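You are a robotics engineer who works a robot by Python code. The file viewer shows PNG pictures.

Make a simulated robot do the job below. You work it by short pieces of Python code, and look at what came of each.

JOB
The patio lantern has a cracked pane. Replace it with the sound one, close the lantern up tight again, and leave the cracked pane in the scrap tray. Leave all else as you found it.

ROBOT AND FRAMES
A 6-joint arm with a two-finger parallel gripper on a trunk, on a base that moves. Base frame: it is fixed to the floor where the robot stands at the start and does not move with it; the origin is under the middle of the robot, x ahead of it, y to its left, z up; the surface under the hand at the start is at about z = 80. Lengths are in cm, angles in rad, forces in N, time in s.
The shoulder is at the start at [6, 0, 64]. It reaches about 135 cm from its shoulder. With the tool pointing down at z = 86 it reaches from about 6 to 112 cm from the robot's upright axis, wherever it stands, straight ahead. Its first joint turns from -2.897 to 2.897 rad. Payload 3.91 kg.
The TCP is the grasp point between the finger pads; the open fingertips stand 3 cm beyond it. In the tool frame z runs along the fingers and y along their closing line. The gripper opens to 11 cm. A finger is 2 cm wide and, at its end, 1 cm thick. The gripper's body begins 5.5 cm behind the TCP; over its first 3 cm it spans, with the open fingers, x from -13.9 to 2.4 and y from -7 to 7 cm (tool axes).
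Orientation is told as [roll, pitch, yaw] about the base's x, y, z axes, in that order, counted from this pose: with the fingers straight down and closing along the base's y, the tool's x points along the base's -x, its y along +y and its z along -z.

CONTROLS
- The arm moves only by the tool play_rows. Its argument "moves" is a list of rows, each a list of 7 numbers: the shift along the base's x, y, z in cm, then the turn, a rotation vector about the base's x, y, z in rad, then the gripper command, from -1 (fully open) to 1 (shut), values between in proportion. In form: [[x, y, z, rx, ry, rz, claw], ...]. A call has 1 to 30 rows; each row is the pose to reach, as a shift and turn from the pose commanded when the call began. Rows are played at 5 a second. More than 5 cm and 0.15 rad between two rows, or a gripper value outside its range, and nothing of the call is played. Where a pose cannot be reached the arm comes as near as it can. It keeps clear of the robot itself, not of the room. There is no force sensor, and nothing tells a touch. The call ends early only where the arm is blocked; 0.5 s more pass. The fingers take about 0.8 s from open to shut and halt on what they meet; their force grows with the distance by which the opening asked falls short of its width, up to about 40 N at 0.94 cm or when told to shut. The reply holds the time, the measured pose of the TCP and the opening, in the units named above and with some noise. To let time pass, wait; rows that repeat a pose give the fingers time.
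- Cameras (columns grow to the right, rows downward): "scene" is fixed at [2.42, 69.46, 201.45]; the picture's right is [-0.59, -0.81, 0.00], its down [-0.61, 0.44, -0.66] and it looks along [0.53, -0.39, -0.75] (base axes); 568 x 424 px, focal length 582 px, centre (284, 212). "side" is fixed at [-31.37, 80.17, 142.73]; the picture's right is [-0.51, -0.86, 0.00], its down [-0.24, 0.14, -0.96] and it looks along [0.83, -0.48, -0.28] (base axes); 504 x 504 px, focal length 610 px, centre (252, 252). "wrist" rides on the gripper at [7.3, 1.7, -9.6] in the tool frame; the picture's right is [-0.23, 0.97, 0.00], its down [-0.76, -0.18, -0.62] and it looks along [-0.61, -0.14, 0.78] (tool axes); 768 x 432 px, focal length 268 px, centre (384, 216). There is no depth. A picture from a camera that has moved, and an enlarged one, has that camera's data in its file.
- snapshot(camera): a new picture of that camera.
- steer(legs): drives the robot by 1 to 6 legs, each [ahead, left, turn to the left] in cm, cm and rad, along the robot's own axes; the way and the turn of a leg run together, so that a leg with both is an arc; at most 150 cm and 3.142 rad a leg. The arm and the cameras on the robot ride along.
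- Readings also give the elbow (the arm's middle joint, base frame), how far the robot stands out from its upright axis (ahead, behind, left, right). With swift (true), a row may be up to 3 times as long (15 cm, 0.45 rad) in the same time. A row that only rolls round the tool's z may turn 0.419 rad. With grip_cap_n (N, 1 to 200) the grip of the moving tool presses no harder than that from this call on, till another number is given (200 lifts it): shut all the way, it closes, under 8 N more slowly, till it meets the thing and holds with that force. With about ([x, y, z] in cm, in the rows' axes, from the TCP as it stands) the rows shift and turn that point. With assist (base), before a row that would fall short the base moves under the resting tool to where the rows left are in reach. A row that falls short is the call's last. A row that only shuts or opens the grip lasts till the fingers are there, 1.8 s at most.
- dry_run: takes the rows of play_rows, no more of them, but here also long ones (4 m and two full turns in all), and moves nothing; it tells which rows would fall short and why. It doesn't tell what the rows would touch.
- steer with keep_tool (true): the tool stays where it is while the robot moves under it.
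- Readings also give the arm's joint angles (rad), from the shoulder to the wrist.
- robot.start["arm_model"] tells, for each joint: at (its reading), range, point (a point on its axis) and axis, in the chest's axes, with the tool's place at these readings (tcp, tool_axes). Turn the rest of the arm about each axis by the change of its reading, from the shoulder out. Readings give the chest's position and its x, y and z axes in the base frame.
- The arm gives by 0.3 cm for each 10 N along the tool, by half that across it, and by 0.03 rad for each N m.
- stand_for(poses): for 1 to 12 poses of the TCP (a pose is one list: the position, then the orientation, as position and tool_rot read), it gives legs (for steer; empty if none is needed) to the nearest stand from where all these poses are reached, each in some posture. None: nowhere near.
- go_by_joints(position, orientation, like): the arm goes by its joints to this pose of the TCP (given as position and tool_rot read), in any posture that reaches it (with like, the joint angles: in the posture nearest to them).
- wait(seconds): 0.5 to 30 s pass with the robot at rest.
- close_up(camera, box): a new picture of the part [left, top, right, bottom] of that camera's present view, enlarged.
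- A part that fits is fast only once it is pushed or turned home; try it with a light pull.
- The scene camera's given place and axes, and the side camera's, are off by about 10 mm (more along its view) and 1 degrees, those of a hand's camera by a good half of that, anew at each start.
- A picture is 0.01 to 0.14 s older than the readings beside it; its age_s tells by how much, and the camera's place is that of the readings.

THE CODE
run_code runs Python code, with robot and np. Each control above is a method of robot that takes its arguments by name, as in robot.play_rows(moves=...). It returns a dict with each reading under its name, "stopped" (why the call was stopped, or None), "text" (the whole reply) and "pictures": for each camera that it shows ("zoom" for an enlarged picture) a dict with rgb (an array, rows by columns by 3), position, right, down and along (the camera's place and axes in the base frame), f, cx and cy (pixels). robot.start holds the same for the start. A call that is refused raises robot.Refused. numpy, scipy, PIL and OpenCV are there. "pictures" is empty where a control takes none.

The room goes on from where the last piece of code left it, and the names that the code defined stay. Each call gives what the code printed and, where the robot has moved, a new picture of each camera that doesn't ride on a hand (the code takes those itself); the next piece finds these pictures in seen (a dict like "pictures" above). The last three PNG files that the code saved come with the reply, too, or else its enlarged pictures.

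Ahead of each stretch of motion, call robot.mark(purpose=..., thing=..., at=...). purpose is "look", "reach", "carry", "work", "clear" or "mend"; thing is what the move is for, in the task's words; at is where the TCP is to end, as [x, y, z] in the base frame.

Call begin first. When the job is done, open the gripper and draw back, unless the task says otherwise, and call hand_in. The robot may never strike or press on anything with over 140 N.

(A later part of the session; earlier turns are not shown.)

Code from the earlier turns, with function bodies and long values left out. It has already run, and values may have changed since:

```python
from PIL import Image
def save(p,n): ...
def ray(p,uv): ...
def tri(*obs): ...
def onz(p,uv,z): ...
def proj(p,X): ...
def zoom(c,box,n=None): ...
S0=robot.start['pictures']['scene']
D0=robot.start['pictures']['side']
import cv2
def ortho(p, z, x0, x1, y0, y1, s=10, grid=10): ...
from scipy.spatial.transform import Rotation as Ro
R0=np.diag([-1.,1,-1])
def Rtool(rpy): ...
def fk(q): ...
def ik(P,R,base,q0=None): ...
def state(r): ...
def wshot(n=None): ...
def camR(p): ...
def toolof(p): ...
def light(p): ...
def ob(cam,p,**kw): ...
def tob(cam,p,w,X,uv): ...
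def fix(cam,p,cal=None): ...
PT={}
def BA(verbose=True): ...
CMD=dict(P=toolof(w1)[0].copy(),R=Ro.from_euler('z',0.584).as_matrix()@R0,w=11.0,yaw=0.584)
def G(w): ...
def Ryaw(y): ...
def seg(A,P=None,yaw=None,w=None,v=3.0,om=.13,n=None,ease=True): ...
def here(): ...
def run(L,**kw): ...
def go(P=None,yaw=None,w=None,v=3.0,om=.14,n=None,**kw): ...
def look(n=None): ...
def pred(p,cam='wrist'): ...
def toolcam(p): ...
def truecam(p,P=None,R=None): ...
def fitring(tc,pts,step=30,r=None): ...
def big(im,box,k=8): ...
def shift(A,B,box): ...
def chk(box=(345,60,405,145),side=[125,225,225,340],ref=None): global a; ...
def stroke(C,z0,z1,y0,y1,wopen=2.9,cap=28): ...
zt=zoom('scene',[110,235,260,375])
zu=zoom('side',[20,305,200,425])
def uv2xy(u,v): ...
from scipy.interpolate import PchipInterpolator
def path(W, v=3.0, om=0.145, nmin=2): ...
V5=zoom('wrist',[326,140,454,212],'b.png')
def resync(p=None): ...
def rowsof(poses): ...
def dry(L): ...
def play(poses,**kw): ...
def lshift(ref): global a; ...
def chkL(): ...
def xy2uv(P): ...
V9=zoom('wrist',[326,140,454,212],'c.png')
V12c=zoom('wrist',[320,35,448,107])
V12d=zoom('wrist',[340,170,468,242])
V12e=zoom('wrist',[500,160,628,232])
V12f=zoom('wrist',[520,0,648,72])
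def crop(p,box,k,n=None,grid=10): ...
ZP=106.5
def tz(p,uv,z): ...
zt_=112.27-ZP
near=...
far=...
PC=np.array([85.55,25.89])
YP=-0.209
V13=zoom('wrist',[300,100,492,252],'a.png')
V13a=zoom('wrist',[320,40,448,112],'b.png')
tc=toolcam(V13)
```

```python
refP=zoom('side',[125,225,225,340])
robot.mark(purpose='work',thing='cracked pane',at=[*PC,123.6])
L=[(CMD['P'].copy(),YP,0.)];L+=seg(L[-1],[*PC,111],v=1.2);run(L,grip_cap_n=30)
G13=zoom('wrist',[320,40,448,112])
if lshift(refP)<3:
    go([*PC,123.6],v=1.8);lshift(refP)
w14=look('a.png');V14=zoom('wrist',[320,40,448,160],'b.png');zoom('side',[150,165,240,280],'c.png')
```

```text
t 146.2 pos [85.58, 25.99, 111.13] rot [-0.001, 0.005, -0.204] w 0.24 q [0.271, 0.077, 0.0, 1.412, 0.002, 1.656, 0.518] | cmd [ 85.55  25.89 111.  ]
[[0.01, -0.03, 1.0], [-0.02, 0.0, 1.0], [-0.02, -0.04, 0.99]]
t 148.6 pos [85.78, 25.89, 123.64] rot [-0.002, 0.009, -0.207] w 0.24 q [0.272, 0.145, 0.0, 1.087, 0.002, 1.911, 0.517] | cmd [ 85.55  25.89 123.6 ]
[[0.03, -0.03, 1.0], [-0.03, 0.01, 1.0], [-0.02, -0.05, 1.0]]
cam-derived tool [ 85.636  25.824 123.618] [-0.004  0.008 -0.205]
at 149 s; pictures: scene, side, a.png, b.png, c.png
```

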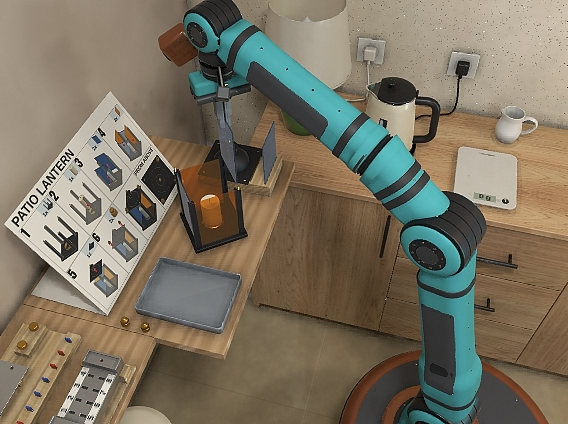

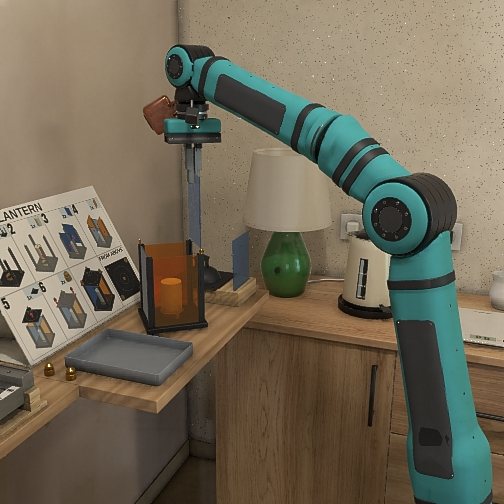

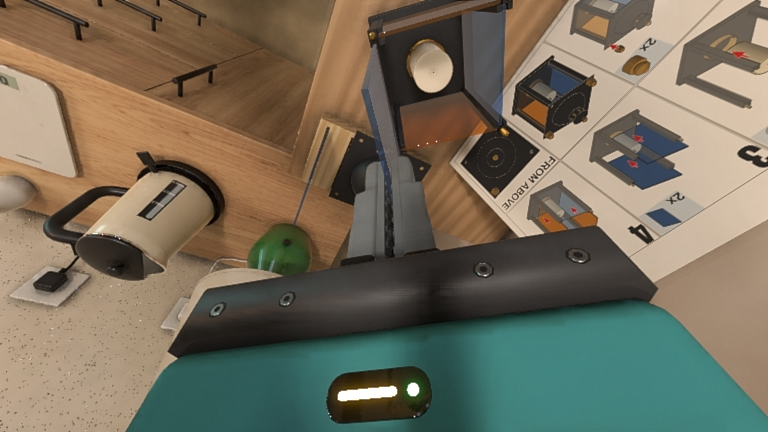

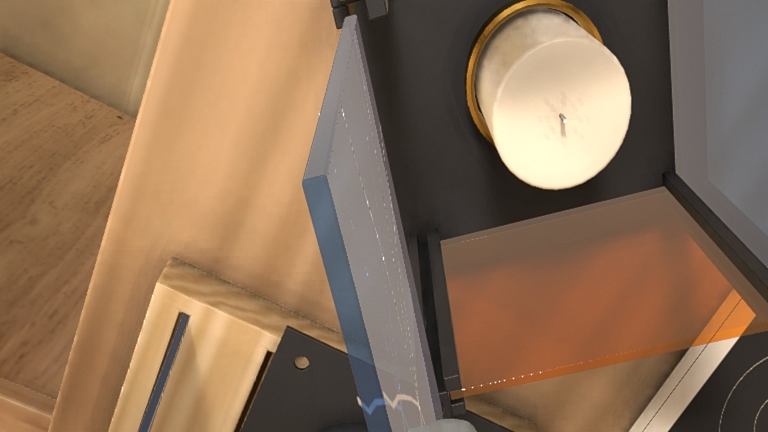

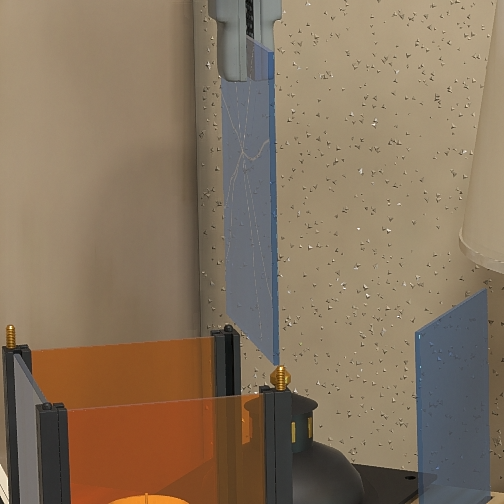

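```python
R14n=zoom('wrist',[320,5,448,77]);R14f=zoom('wrist',[340,110,468,182]);R14s=zoom('side',[155,195,239,279]);R14c=zoom('scene',[185,130,280,201])
Image.fromarray(np.hstack([crop(R14n,(290,130,410,280),4),crop(R14f,(310,150,430,300),4)])).save('a.png')
Image.fromarray(np.hstack([crop(R14s,(160,180,330,370),3),crop(R14c,(190,150,360,340),3)])).save('b.png')
```

```text
at 149 s; pictures: a.png, b.png
```

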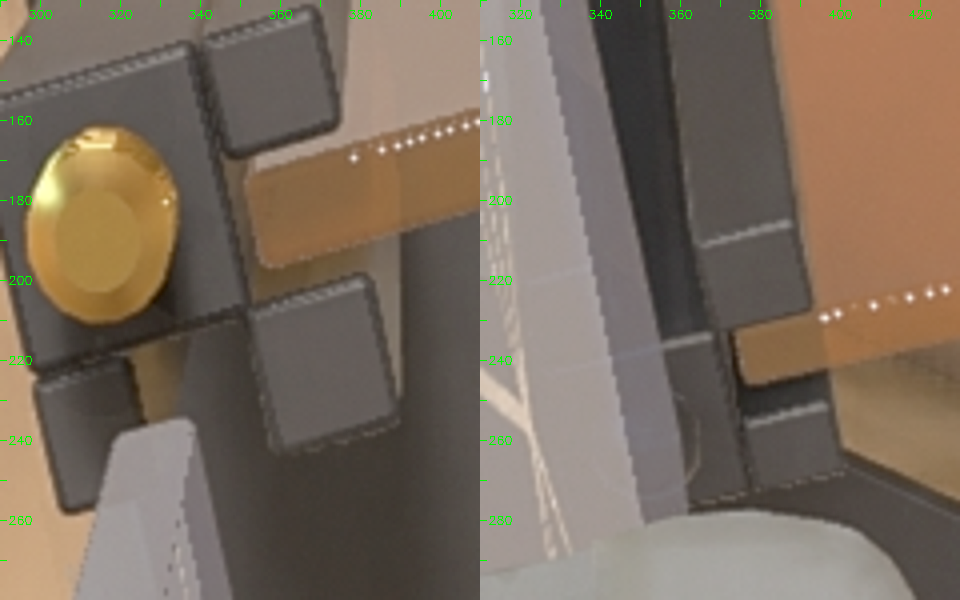

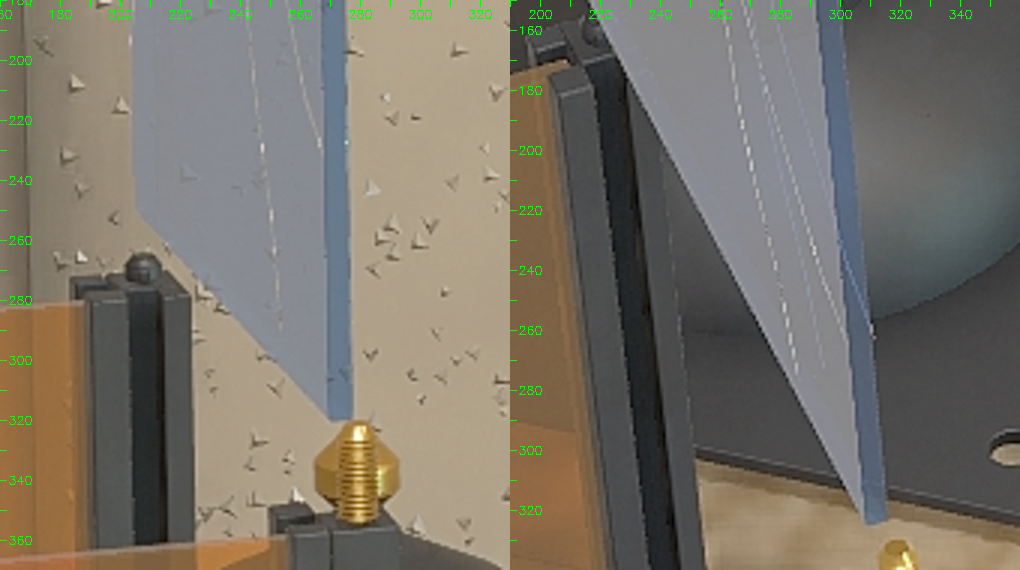

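```python
print('pane near bottom',[tz(R14n,uv,16.05) for uv in [(318.5,238.5),(338.5,234.5)]])
print('slot near',[tz(R14n,uv,17.12) for uv in [(322,217),(352,208),(358,244),(329,252)]])
print('slot far',[tz(R14f,uv,17.12) for uv in [(364,210),(368,233),(388,205)]])
print('pane near top',[tz(V14,uv,1.0) for uv in [(302,182),(326,176)]])
# tray
T={}
for n,a_,b_ in [('BL',(133,218),(124,228)),('FL',(396,287),(389,281)),('FR',(455,123),(485,191)),('BR',(210,66),(243,150))]:
    T[n]=tri((fix('scene',zt),a_),(fix('side',zu),b_))[0];print(n,T[n],xy2uv(T[n]))
zt2=zoom('scene',[125,245,250,340],'a.png');zu2=zoom('side',[55,310,205,400],'b.png')
Image.fromarray(ortho(fix('scene',zt2),92.05,55,90,28,62,25,5)).save('c.png')
```

```text
pane near bottom [array([ 5.055, -0.114, 16.05 ]), array([ 5.036,  0.169, 16.05 ])]
slot near [array([ 5.192, -0.057, 17.12 ]), array([ 5.198,  0.389, 17.12 ]), array([ 4.753,  0.368, 17.12 ]), array([ 4.754, -0.066, 17.12 ])]
slot far [array([-4.651,  0.388, 17.12 ]), array([-5.103,  0.373, 17.12 ]), array([-4.657,  0.827, 17.12 ])]
pane near top [array([ 5.151, -0.133,  1.   ]), array([5.149, 0.139, 1.   ])]
BL [75.604 57.382 91.896] [94.81  -4.659]
FL [59.99  44.932 91.934] [74.843 -4.156]
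FR [69.069 34.209 92.054] [ 74.903 -18.207]
BR [84.314 46.649 92.019] [ 94.58  -18.481]
at 149 s; pictures: a.png, b.png, c.png
```

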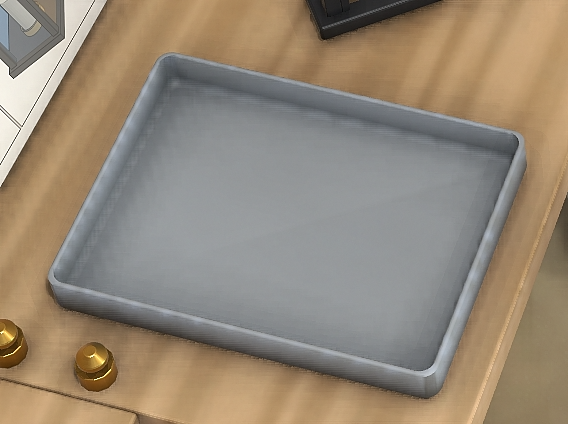

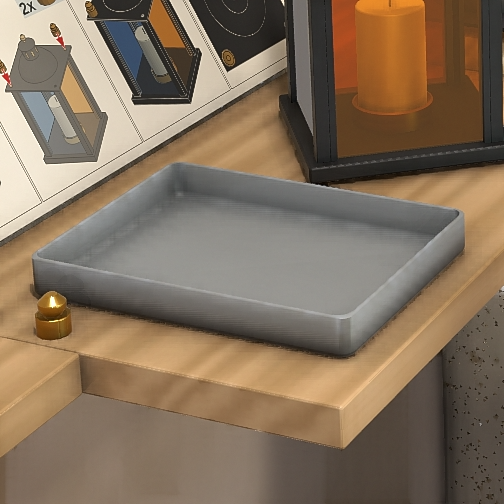

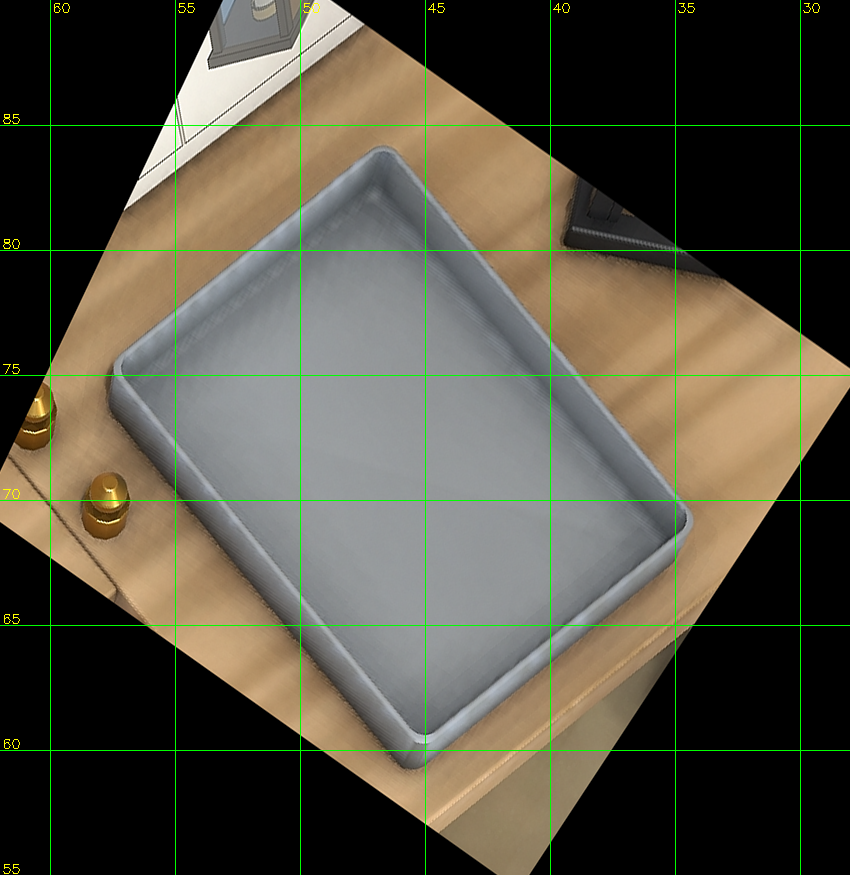

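```python
def onx(p,uv,x):
    o,d=ray(toolcam(p),uv);return o+d*(x-o[0])/d[0]
for uv in [(467,97),(505,85),(570,86),(600,135),(620,231),(668,230),(685,290),(708,380)]: print(uv,onx(V9 if 0 else V5,uv,1.0)-[0,.84,0])
S=fix('scene',S0);D=fix('side',D0)
print('brown centre',tri((S,(442,30)),(D,(409,133)))[0]-[63.85,-29.22,119.12])
UA=np.radians(39.4);eu=np.array([np.cos(UA),np.sin(UA),0]);ev=np.array([-np.sin(UA),np.cos(UA),0]);ez=np.array([0,0,1.])
def W(u,v,z): return u*eu+v*ev+z*ez
for n in T: print(n,T[n]@eu,T[n]@ev)
def path6(K,dur,maxr=.145):
    # K: list of vectors (point xyz, roll, yaw, w); first is the present one
    t=np.r_[0,np.cumsum(dur)];f=PchipInterpolator(t,np.array(K,float));return f(np.linspace(0,t[-1],int(np.ceil(t[-1]))+1))[1:]
YT=UA-np.pi/2;LP=16.05
def fromB(Y): 
    out=[]
    for y in Y:
        R=Rtool([y[3],0,y[4]]);out.append((y[:3]-LP*R[:,2],R,y[5]))
    return out
BE=np.radians(48);RO=np.pi/2-BE;VT=-9.8
K=[[*PC,123.6-LP,0,YP,0],[85,28.5,109.3,0,-.32,0],[*W(86,-12.5,108.8),.05,-.8,0],[*W(91.5,VT,99),.5,YT,0],[*W(93.7,VT,91.8),RO,YT,0]]
Pz=fromB(path6(K,[2.5,6,5,4.5]))
rw=np.array(rowsof(Pz));print(len(rw),np.linalg.norm(np.diff(rw[:,:3],axis=0),axis=1).max(),np.linalg.norm(np.diff(rw[:,3:6],axis=0),axis=1).max())
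print(robot.dry_run(moves=rw.tolist())['text'])
```

```text
(467, 97) [1.    0.079 2.995]
(505, 85) [1.    0.433 3.068]
(570, 86) [1.    0.992 2.779]
(600, 135) [1.    1.134 1.794]
(620, 231) [1.    1.092 0.259]
(668, 230) [1.    1.438 0.138]
(685, 290) [ 1.     1.428 -0.685]
(708, 380) [ 1.     1.4   -1.764]
brown centre [11.397  4.749 10.8  ]
BL 94.8440930826406 -3.6476239321558626
FL 74.8756334803077 -3.356909023003657
FR 75.08528681541388 -17.40575962682174
BR 94.76210397708579 -17.469657153483997
18 4.176863158474793 0.11863147236805413
every row is in reach
at 149 s; pictures: scene, side
```

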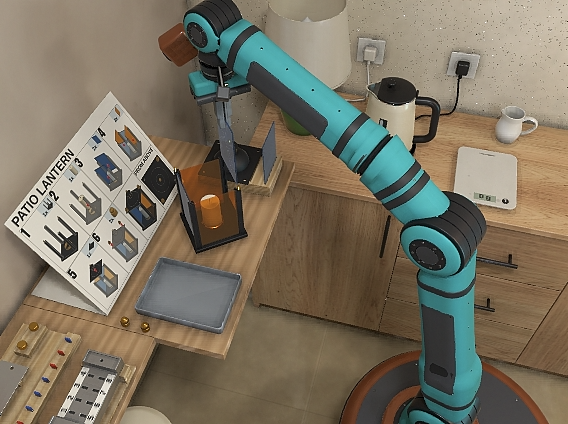

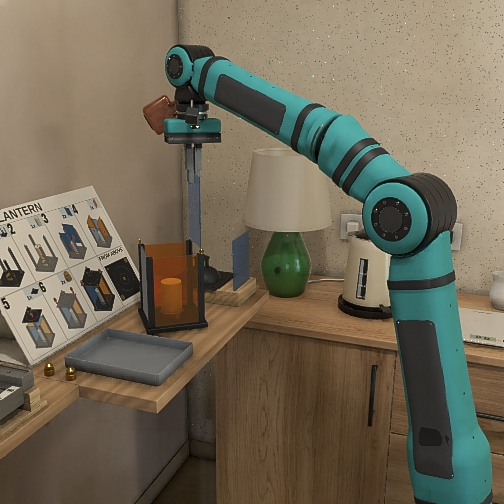

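```python
robot.mark(purpose='carry',thing='cracked pane',at=[float(x) for x in W(78,VT,93.5)])
Pz=fromB(path6(K,[3,7,6,5.5]));play(Pz);CMD['yaw']=YT
w15=look('a.png');zoom('side',[55,270,215,400],'b.png');V15=zoom('wrist',[300,0,492,170],'c.png')
```

```text
t 153.5 pos [70.45, 45.03, 103.86] rot [0.73, -0.001, -0.88] w 0.24 q [-0.129, -0.232, 0.0, 1.95, -0.023, 0.695, 1.604] | cmd [ 70.327  45.085 103.727]
cam-derived tool [ 70.377  44.894 103.752] [ 0.729  0.002 -0.878]
at 154 s; pictures: scene, side, a.png, b.png, c.png
```

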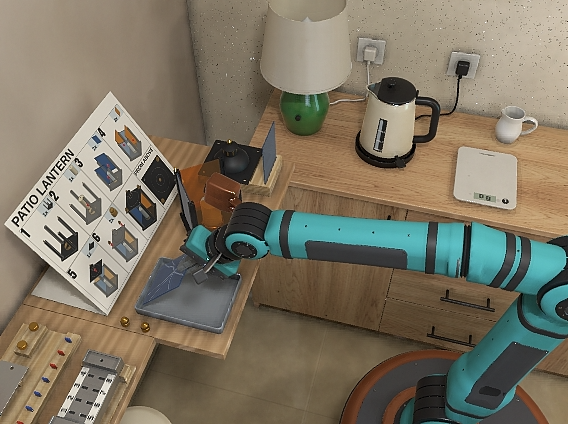

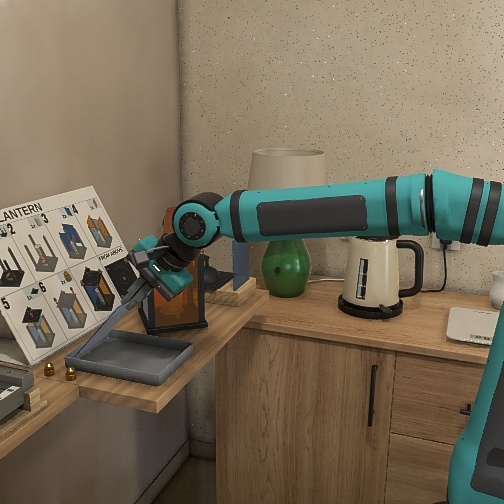

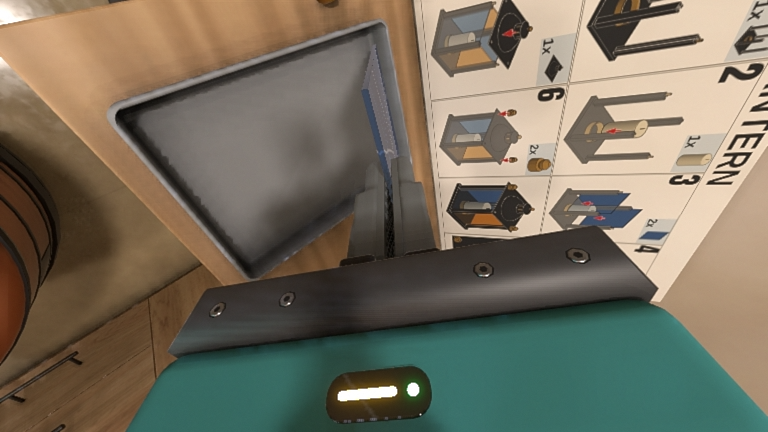

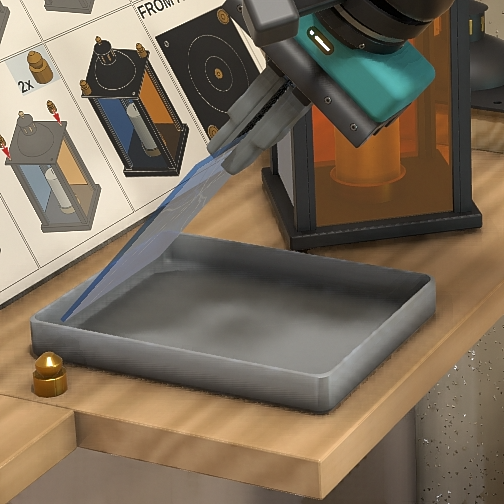

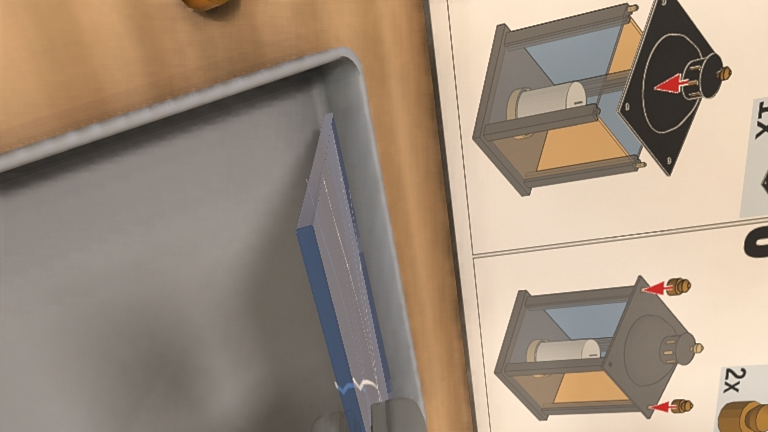

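```python
def uvz(P): return np.array([P@eu,P@ev,P[2]])
V15a=zoom('wrist',[320,5,448,77]);V15b=zoom('wrist',[90,80,218,152]);V15c=zoom('wrist',[200,225,328,297])
Image.fromarray(np.vstack([V15a['rgb'],V15b['rgb']])).save('a.png');save(V15c,'b.png')
print(tz(V15,(329,114),16.05))
q=fix('wrist',truecam(w15))
for uv in [(108,110),(253,281),(386,22)]: print(uvz(onz(q,uv,92.0)))
```

```text
[ 5.023 -0.012 16.05 ]
[75.572 -3.155 92.   ]
[ 75.465 -17.356  92.   ]
[95.244 -3.539 92.   ]
at 154 s; pictures: a.png, b.png
```

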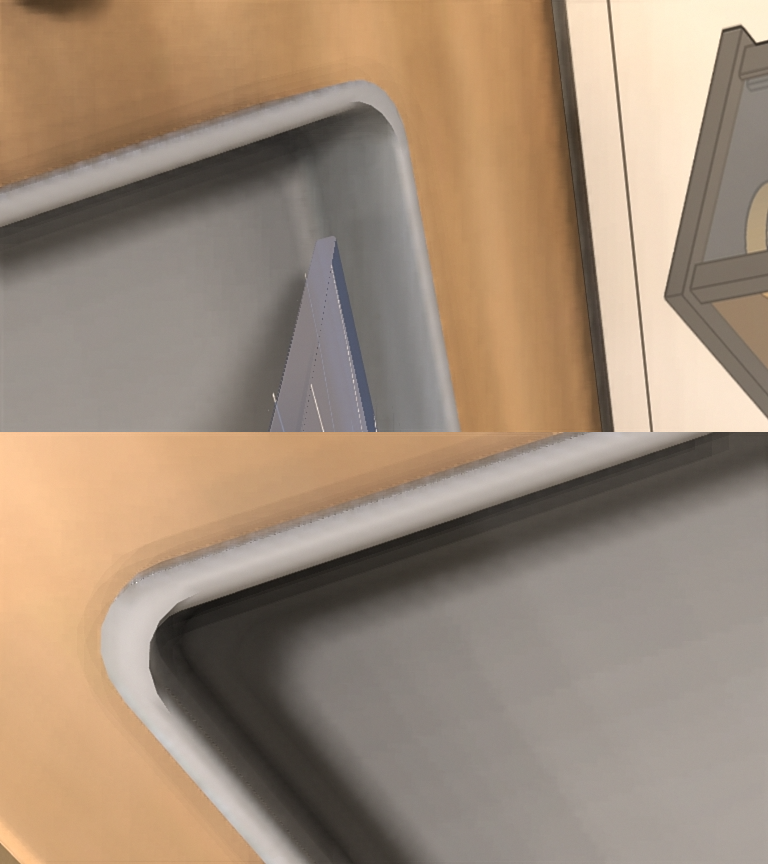

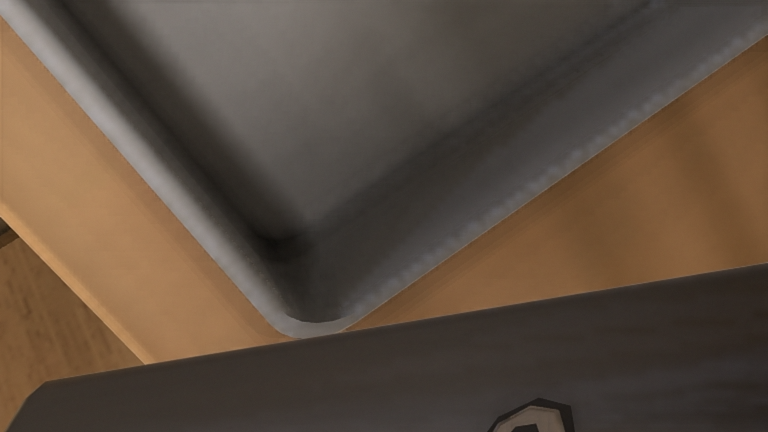

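```python
RT=Rtool([RO,0,YT]);dT=RT[:,2];yT=RT[:,1]
UE=94.3;ZF=90.05
Ps=W(UE,VT,ZF+.1)-LP*dT;P0=CMD['P'].copy()
play([(P0+(Ps-P0)*s,RT,0) for s in (.4,.75,.93,1)])
t1=zoom('wrist',[320,5,448,77]);s1=zoom('side',[55,270,215,400])
play([(Ps,RT,w) for w in (.9,1.7,2.6)])
t2=zoom('wrist',[320,5,448,77]);s2=zoom('side',[55,270,215,400]);zoom('wrist',[290,30,482,230],'c.png')
Image.fromarray(np.vstack([t1['rgb'],t2['rgb']])).save('a.png');Image.fromarray(np.hstack([s1['rgb'],s2['rgb']])).save('b.png')
```

```text
t 154.9 pos [70.88, 45.69, 102.14] rot [0.735, 0.003, -0.877] w 0.24 q [-0.131, -0.22, 0.0, 1.97, -0.023, 0.656, 1.607] | cmd [ 70.79   45.466 102.077]
t 155.9 pos [70.87, 45.53, 102.18] rot [0.732, 0.003, -0.879] w 2.57 q [-0.129, -0.22, 0.0, 1.97, -0.019, 0.658, 1.602] | cmd [ 70.79   45.466 102.077]
at 156 s; pictures: scene, side, c.png, a.png, b.png
```

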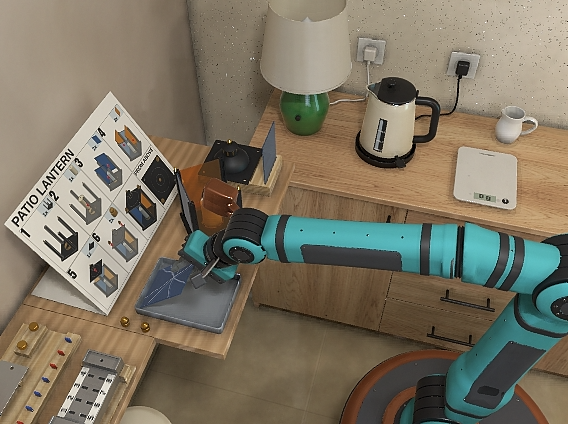

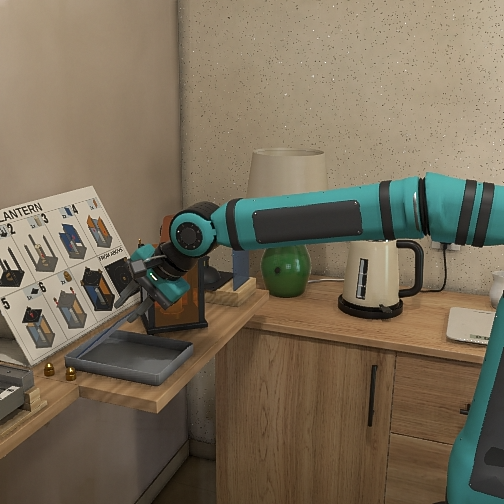

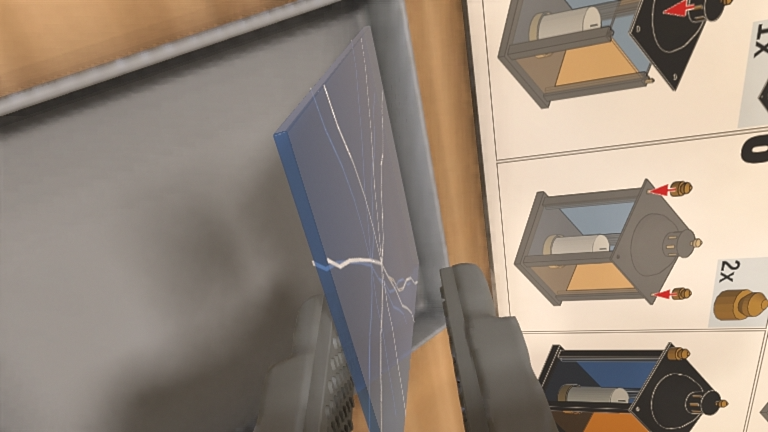

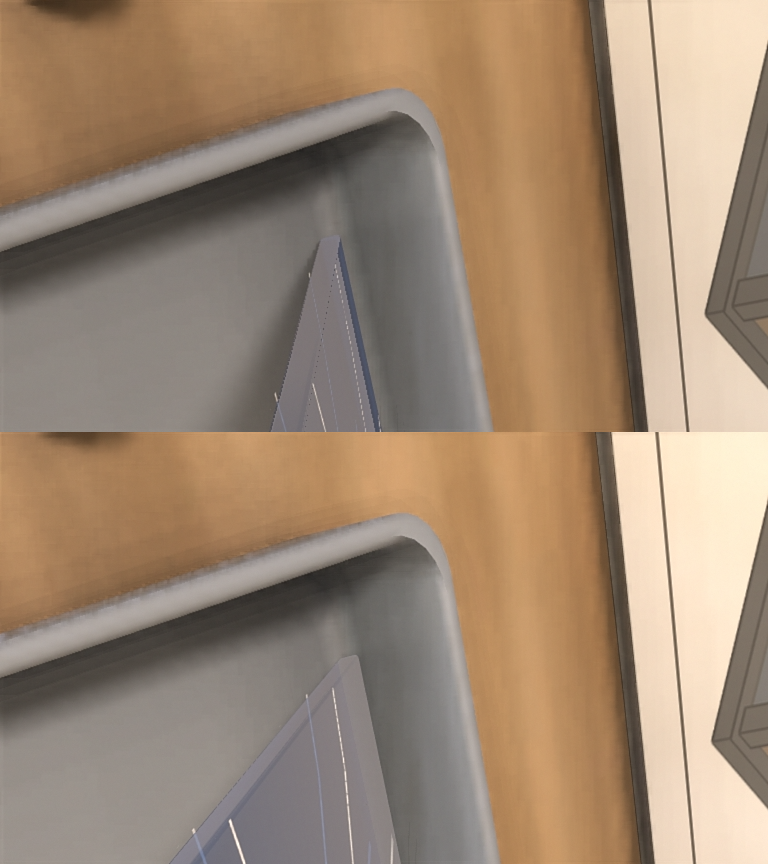

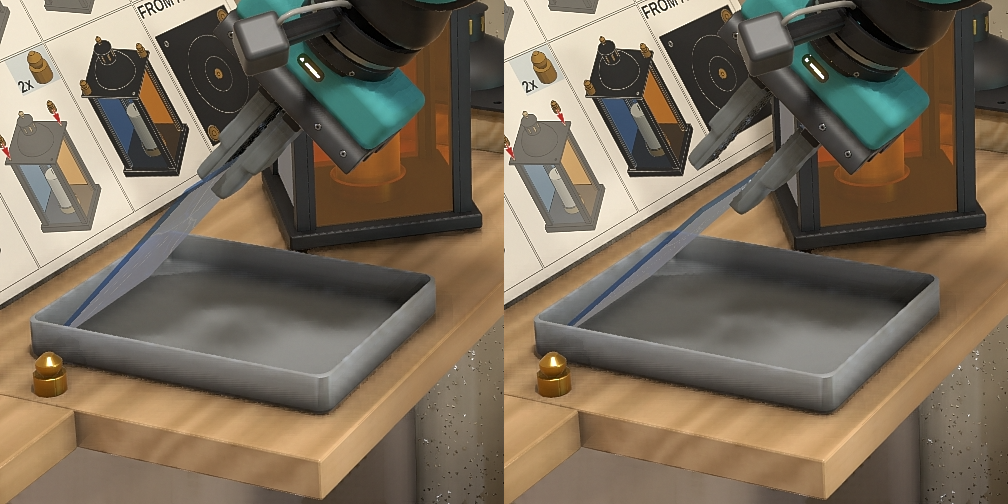

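```python
cz=zoom('wrist',[290,30,482,230])
top=onx(cz,(274,136),5.15);bot=onx(t2,(341,226),5.15);print(top,bot,np.linalg.norm(top-bot))
print(uvz(CMD['P']+RT@top),uvz(CMD['P']+RT@bot))
UE2=94.6;LL=15.0;WO=2.6
def lean(al,s):
    e=W(UE2-LL*np.cos(al),VT,ZF+LL*np.sin(al));return e-(3-s)*dT+WO/2*yT
print(lean(np.radians(43.5),1.8),CMD['P'])
```

```text
[ 5.15  -1.335  1.763] [ 5.15   0.238 15.785] 14.109388679140714
[83.748 -4.65  99.874] [94.3   -4.65  90.507]
[ 71.039  45.67  102.137] [ 70.79   45.466 102.077]
at 159 s; pictures: 270_zoom.png
```

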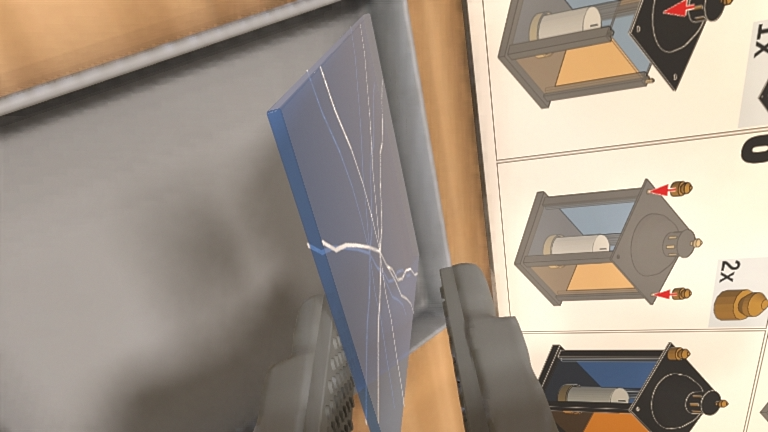

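```python
cz2=zoom('wrist',[290,30,482,230],'a.png');zoom('side',[85,270,169,354],'b.png')
def ony(p,uv,y):
    o,d=ray(toolcam(p),uv);return o+d*(y-o[1])/d[1]
for uv in [(274,136),(266,112),(308,245)]: print(ony(cz,uv,-1.29))
```

```text
[ 5.191 -1.29   1.561]
[ 5.628 -1.29   1.553]
[ 2.997 -1.29   1.385]
at 159 s; pictures: a.png, b.png
```

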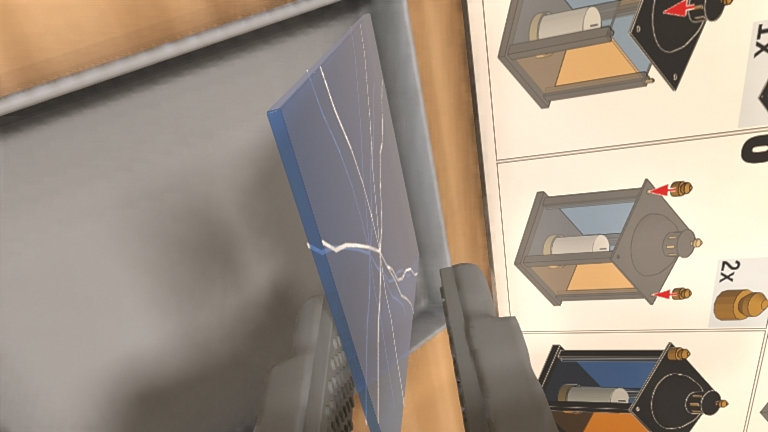

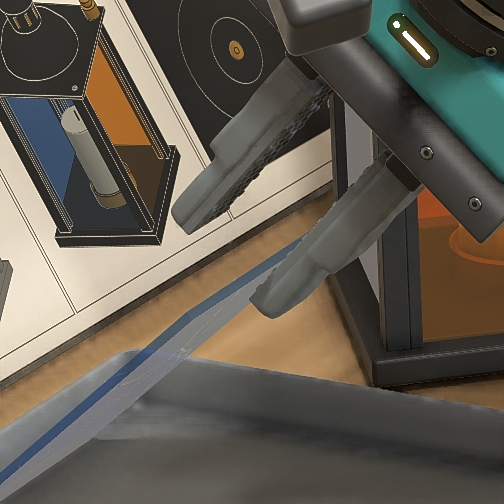

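```python
al=np.radians(np.interp(np.linspace(0,1,15)[1:],[0,.15,.75,1],[43.5,40,13,7.8]))
Pz=[(lean(a_,1.55-.15*i/13)-ev*.3*i/13,RT,WO) for i,a_ in enumerate(al)]
print(uvz(Pz[0][0]),uvz(CMD['P']),uvz(Pz[-1][0]),uvz(Pz[-1][0]+3*dT-WO/2*yT))
play(Pz)
look('a.png');zoom('side',[55,290,215,400],'b.png')
```

```text
[ 83.42   -9.8   102.002] [ 83.56   -9.8   102.077] [ 79.634 -10.1    94.145] [ 80.676 -10.1    91.045]
t 162.0 pos [68.05, 42.83, 94.23] rot [0.732, 0.003, -0.879] w 2.57 q [-0.124, -0.264, 0.0, 2.154, -0.017, 0.518, 1.599] | cmd [67.947 42.742 94.145]
cam-derived tool [68.1   42.809 94.336] [ 0.732  0.003 -0.876]
at 162 s; pictures: scene, side, a.png, b.png
```

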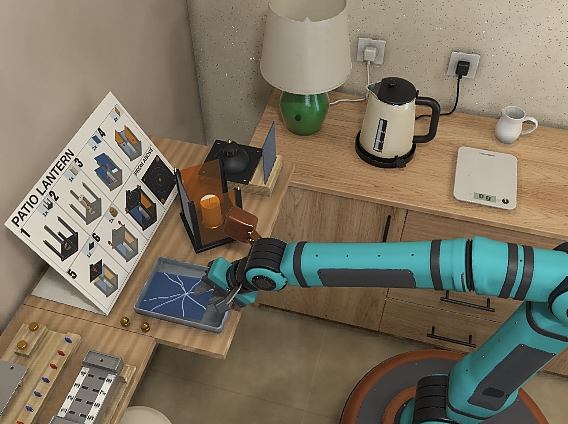

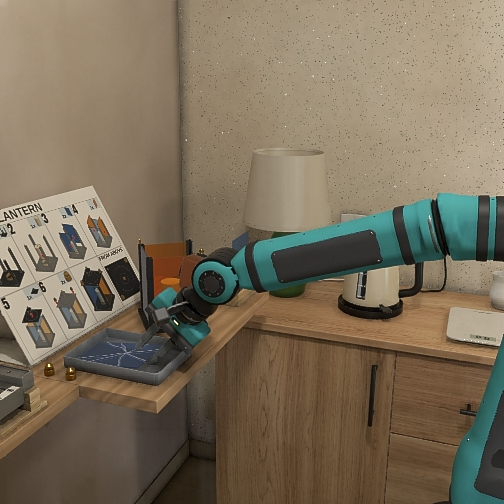

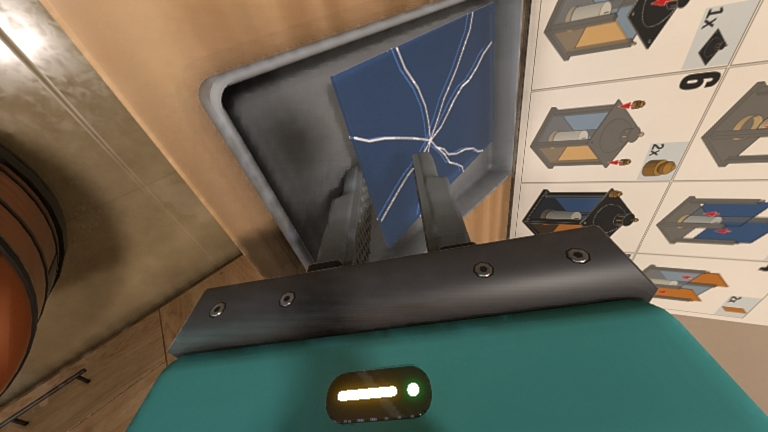

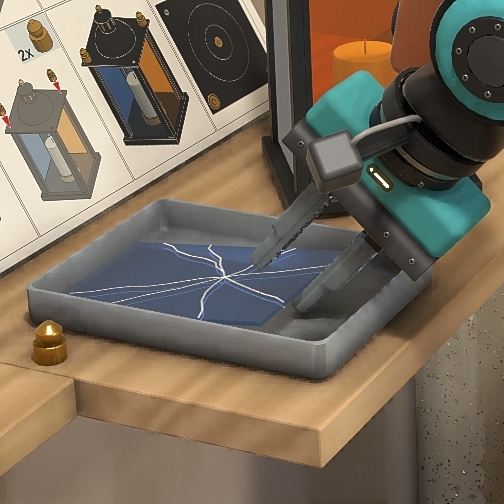

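```python
robot.mark(purpose='clear',thing='cracked pane',at=[float(x) for x in W(76,-10.1,97)])
P0=CMD['P'].copy()
Pz=[(P0-eu*s,RT,WO) for s in (.25,.5,.75,1.0,1.2)]+[(P0-eu*1.2-dT*s,RT,WO) for s in (.4,1.2,2.4,3.6)]
play(Pz)
look('a.png');zoom('side',[55,290,215,400],'b.png')
```

```text
t 164.3 pos [65.3, 40.53, 96.9] rot [0.732, 0.003, -0.879] w 2.55 q [-0.127, -0.339, 0.0, 2.162, -0.019, 0.585, 1.602] | cmd [65.158 40.451 96.82 ]
cam-derived tool [65.278 40.573 96.913] [ 0.733  0.004 -0.877]
at 164 s; pictures: scene, side, a.png, b.png
```

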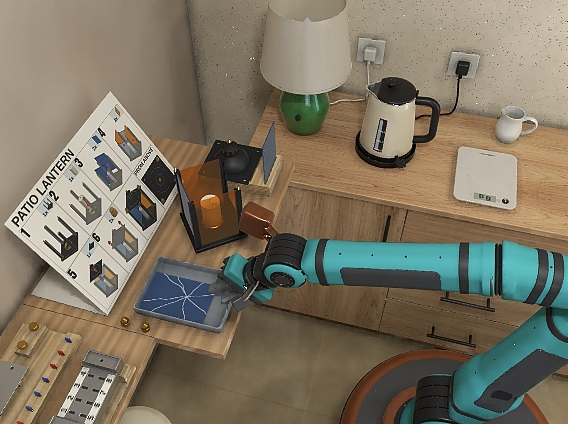

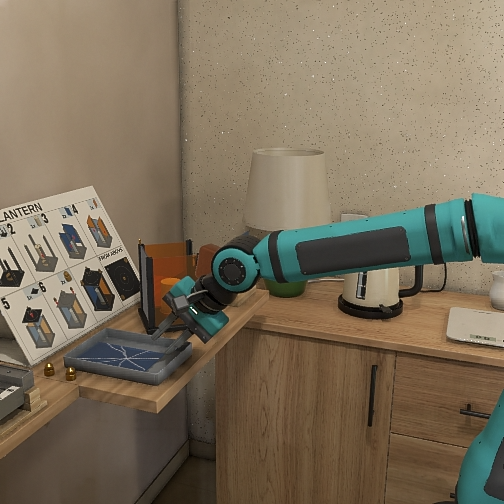

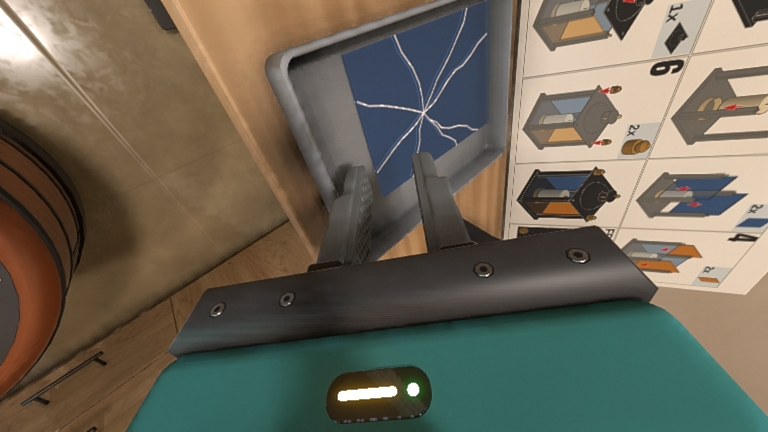

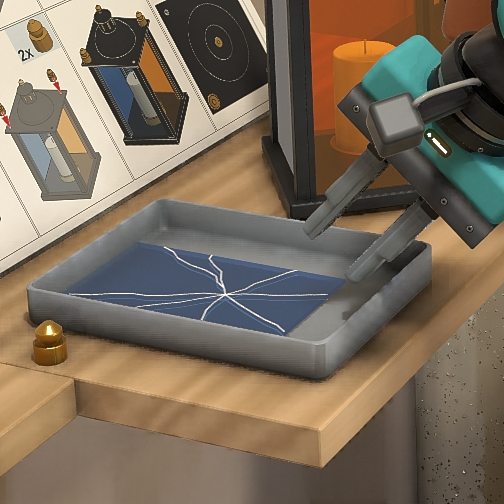

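```python
SC=(PT['pF']+PT['pN'])[:2]/2;YS=-0.889;print(SC)
robot.mark(purpose='reach',thing='sound pane',at=[*SC,106.7])
K=[[*CMD['P'],RO,YT,WO],[*W(74.5,-11.5,105),.55,YT,WO],[*W(74.5,-25,113),.2,YT,WO],[*SC,111.2,0,YS,2.4]]
Y=path6(K,[3.5,5,8.5]);play([(y[:3],Rtool([y[3],0,y[4]]),y[5]) for y in Y]);CMD['yaw']=YS
w16=look('a.png');V16a=zoom('wrist',[320,35,448,107]);V16b=zoom('wrist',[340,170,468,242]);Image.fromarray(np.vstack([V16a['rgb'],V16b['rgb']])).save('b.png')
zoom('side',[195,190,295,310],'c.png')
```

```text
[91.806 11.044]
t 168.4 pos [91.93, 10.93, 111.14] rot [-0.007, 0.005, -0.887] w 2.33 q [0.517, 0.136, 0.0, 1.337, 0.002, 1.672, 0.956] | cmd [ 91.806  11.044 111.2  ]
cam-derived tool [ 91.936  10.894 111.279] [-0.004  0.005 -0.889]
at 168 s; pictures: scene, side, a.png, b.png, c.png
```

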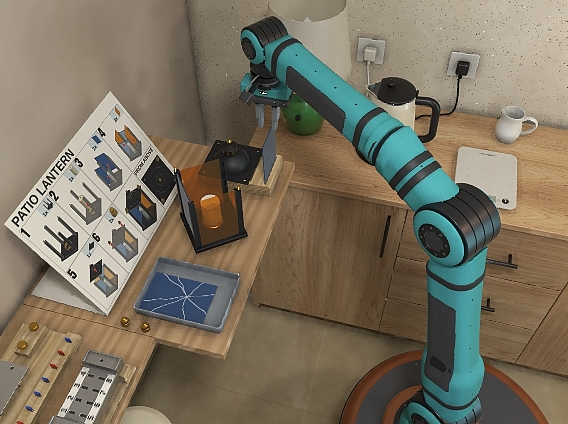

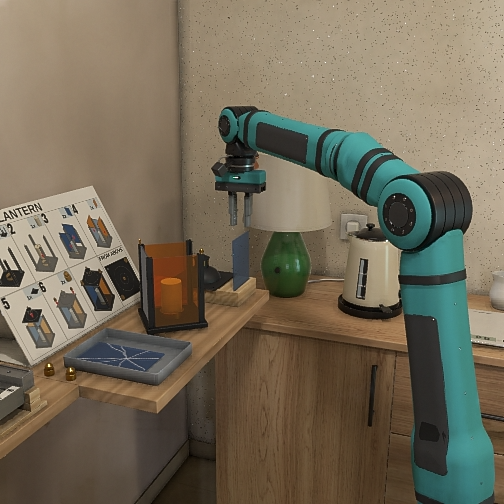

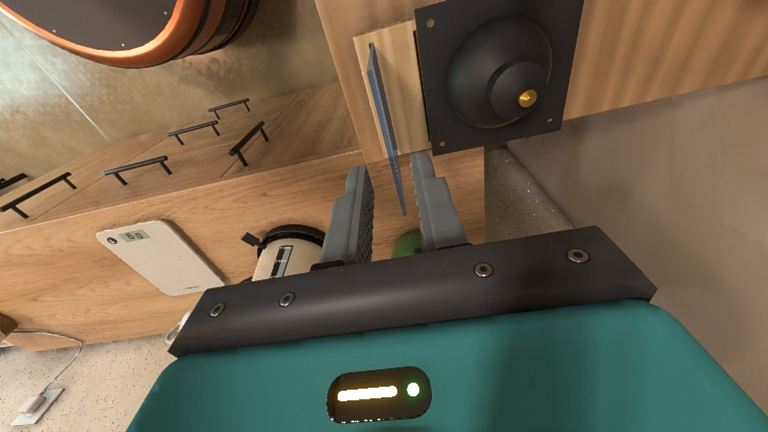

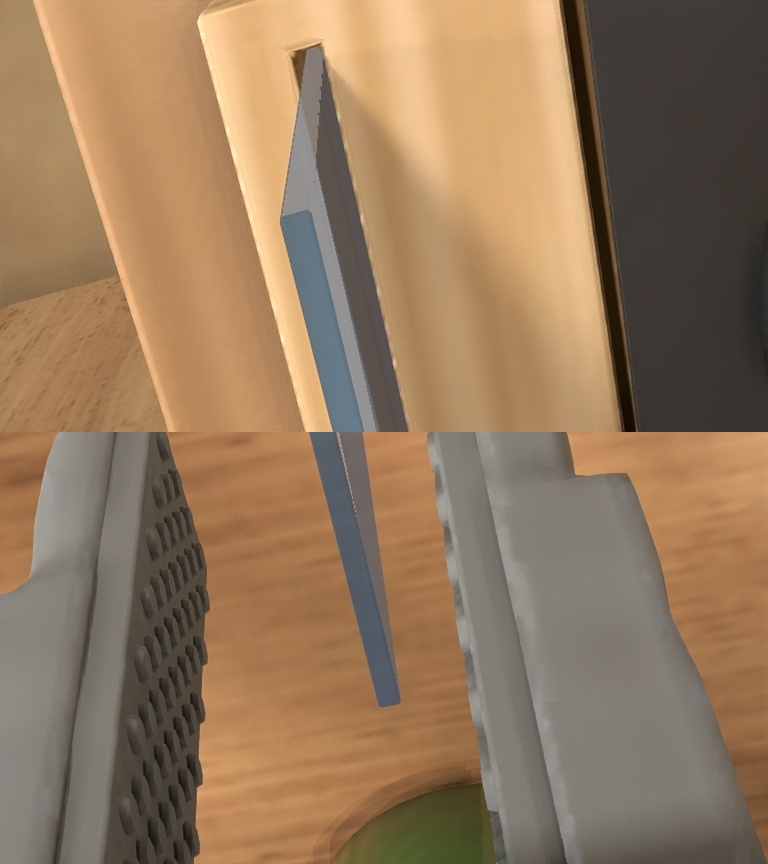

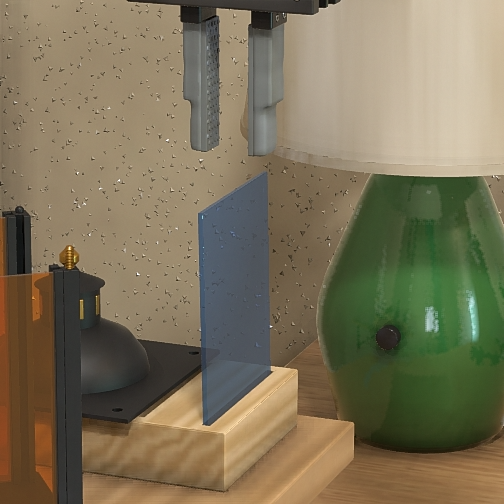

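```python
for z in (5.4,5.5,5.6):
    n_=(tz(V16a,(280,216),z)+tz(V16a,(311,209),z))/2;f_=(tz(V16b,(379,276),z)+tz(V16b,(401,271),z))/2
    print(z,n_,f_,np.linalg.norm(n_-f_),(n_+f_)/2,np.arctan2(n_[1]-f_[1],n_[0]-f_[0]))
print(tz(V16a,(315,48),17.8),tz(V16a,(288,51),17.8),tz(V16a,(324,42),17.8))
```

```text
5.4 [ 5.037 -0.015  5.4  ] [-5.004  0.029  5.4  ] 10.041439572035493 [0.017 0.007 5.4  ] -0.004388405708775397
5.5 [ 5.021 -0.024  5.5  ] [-5.084  0.02   5.5  ] 10.105253695464961 [-0.032 -0.002  5.5  ] -0.004388405708775409
5.6 [ 5.004 -0.033  5.6  ] [-5.165  0.012  5.6  ] 10.169067818894424 [-0.08 -0.01  5.6 ] -0.004388405708775411
[ 5.023 -0.227 17.8  ] [ 5.079 -0.625 17.8  ] [ 5.065 -0.078 17.8  ]
at 168 s; pictures: none, as the robot has not moved
```

```python
SG=SC+(-.31)*Ryaw(YS)[:2,1]+(-.04)*Ryaw(YS)[:2,0]
go([*SG,106.68],YS-.002,2.0,v=1.5)
rk0=zoom('side',[195,225,279,309])
robot.mark(purpose='carry',thing='sound pane',at=[*PC,107.4])
L=[(CMD['P'].copy(),CMD['yaw'],0.)];L+=seg(L[-1],[*SG,111.5],v=1.3);run(L,grip_cap_n=30)
rk1=zoom('side',[195,225,279,309]);Image.fromarray(np.hstack([rk0['rgb'],rk1['rgb']])).save('b.png')
V17=zoom('wrist',[320,20,448,92]);Image.fromarray(np.vstack([V17['rgb'],zoom('wrist',[320,130,448,202])['rgb']])).save('a.png')
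```

```text
t 169.8 pos [91.8, 10.82, 106.76] rot [-0.007, 0.003, -0.887] w 2.04 q [0.517, 0.12, 0.0, 1.438, 0.0, 1.585, 0.955] | cmd [ 91.591  10.818 106.68 ]
t 172.3 pos [91.67, 10.81, 111.53] rot [-0.005, -0.002, -0.889] w 0.22 q [0.517, 0.131, 0.0, 1.337, -0.002, 1.674, 0.955] | cmd [ 91.591  10.818 111.5  ]
at 172 s; pictures: scene, side, b.png, a.png
```

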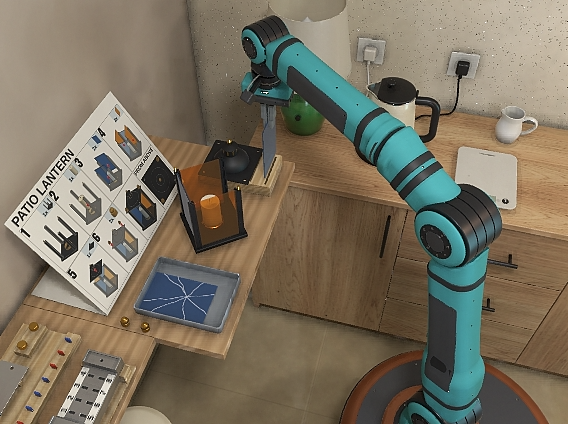

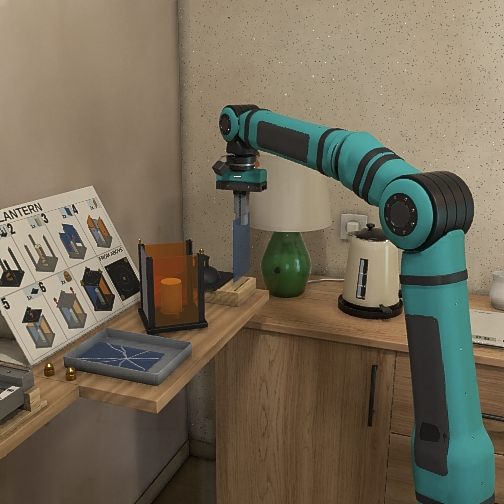

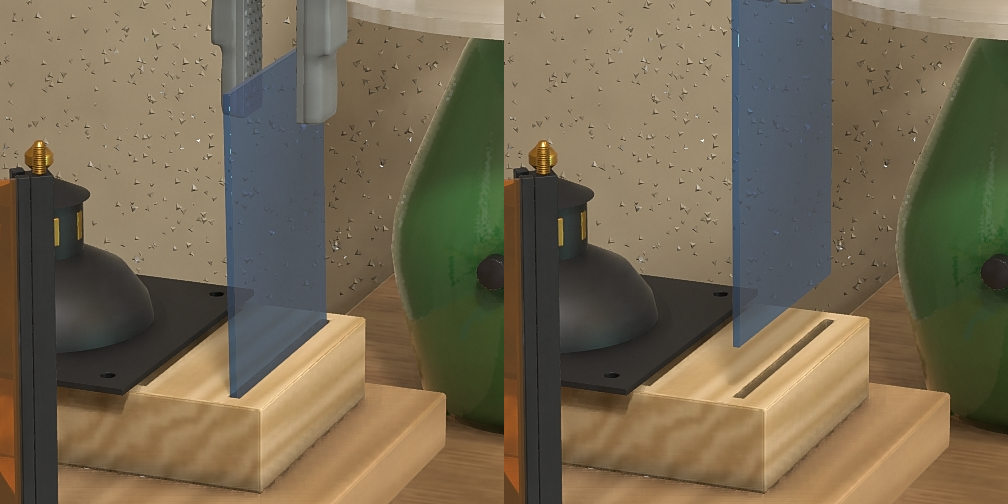

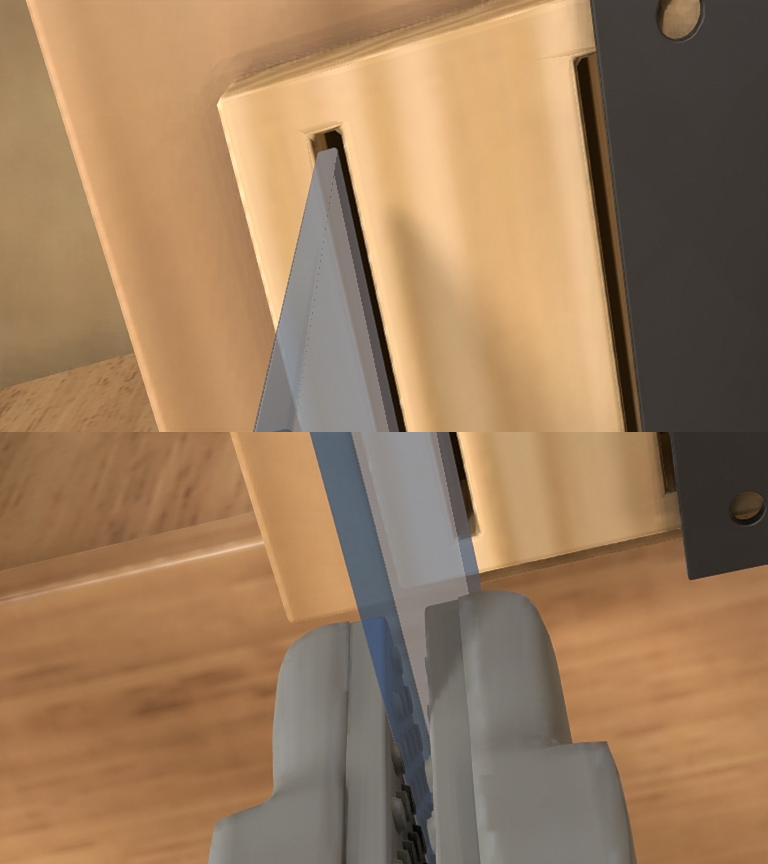

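```python
PI=PC+0.08*Ryaw(YP)[:2,1]
L=path([([90.8,12.5,121.5],-.75,0),([87.3,21,125.0],-.33,0),([*PI,124.4],YP,0),([*PI,123.2],YP,0)],v=[2.5,2.2,1.6,.7])
run(L)
def slotviews():
    global Qn,Qf,Qs,Qc
    Qn=zoom('wrist',[320,5,448,77]);Qf=zoom('wrist',[340,110,468,182]);Qs=zoom('side',[155,195,239,279]);Qc=zoom('scene',[185,130,280,201])
    Image.fromarray(np.hstack([crop(Qn,(290,150,390,280),5),crop(Qf,(300,160,400,290),5)])).save('a.png')
    Image.fromarray(np.hstack([crop(Qs,(170,230,310,380),4),crop(Qc,(190,140,340,380),4)[:600]])).save('b.png');print(toolof(Qn)[0],Ro.from_matrix(toolof(Qn)[1]@R0).as_euler('xyz'))
slotviews()
```

```text
t 175.5 pos [85.6, 25.93, 123.34] rot [-0.003, 0.005, -0.21] w 0.22 q [0.271, 0.141, 0.0, 1.1, -0.002, 1.901, 0.524] | cmd [ 85.567  25.968 123.2  ]
[ 85.62   25.97  123.203] [-0.002  0.006 -0.209]
at 175 s; pictures: scene, side, a.png, b.png
```

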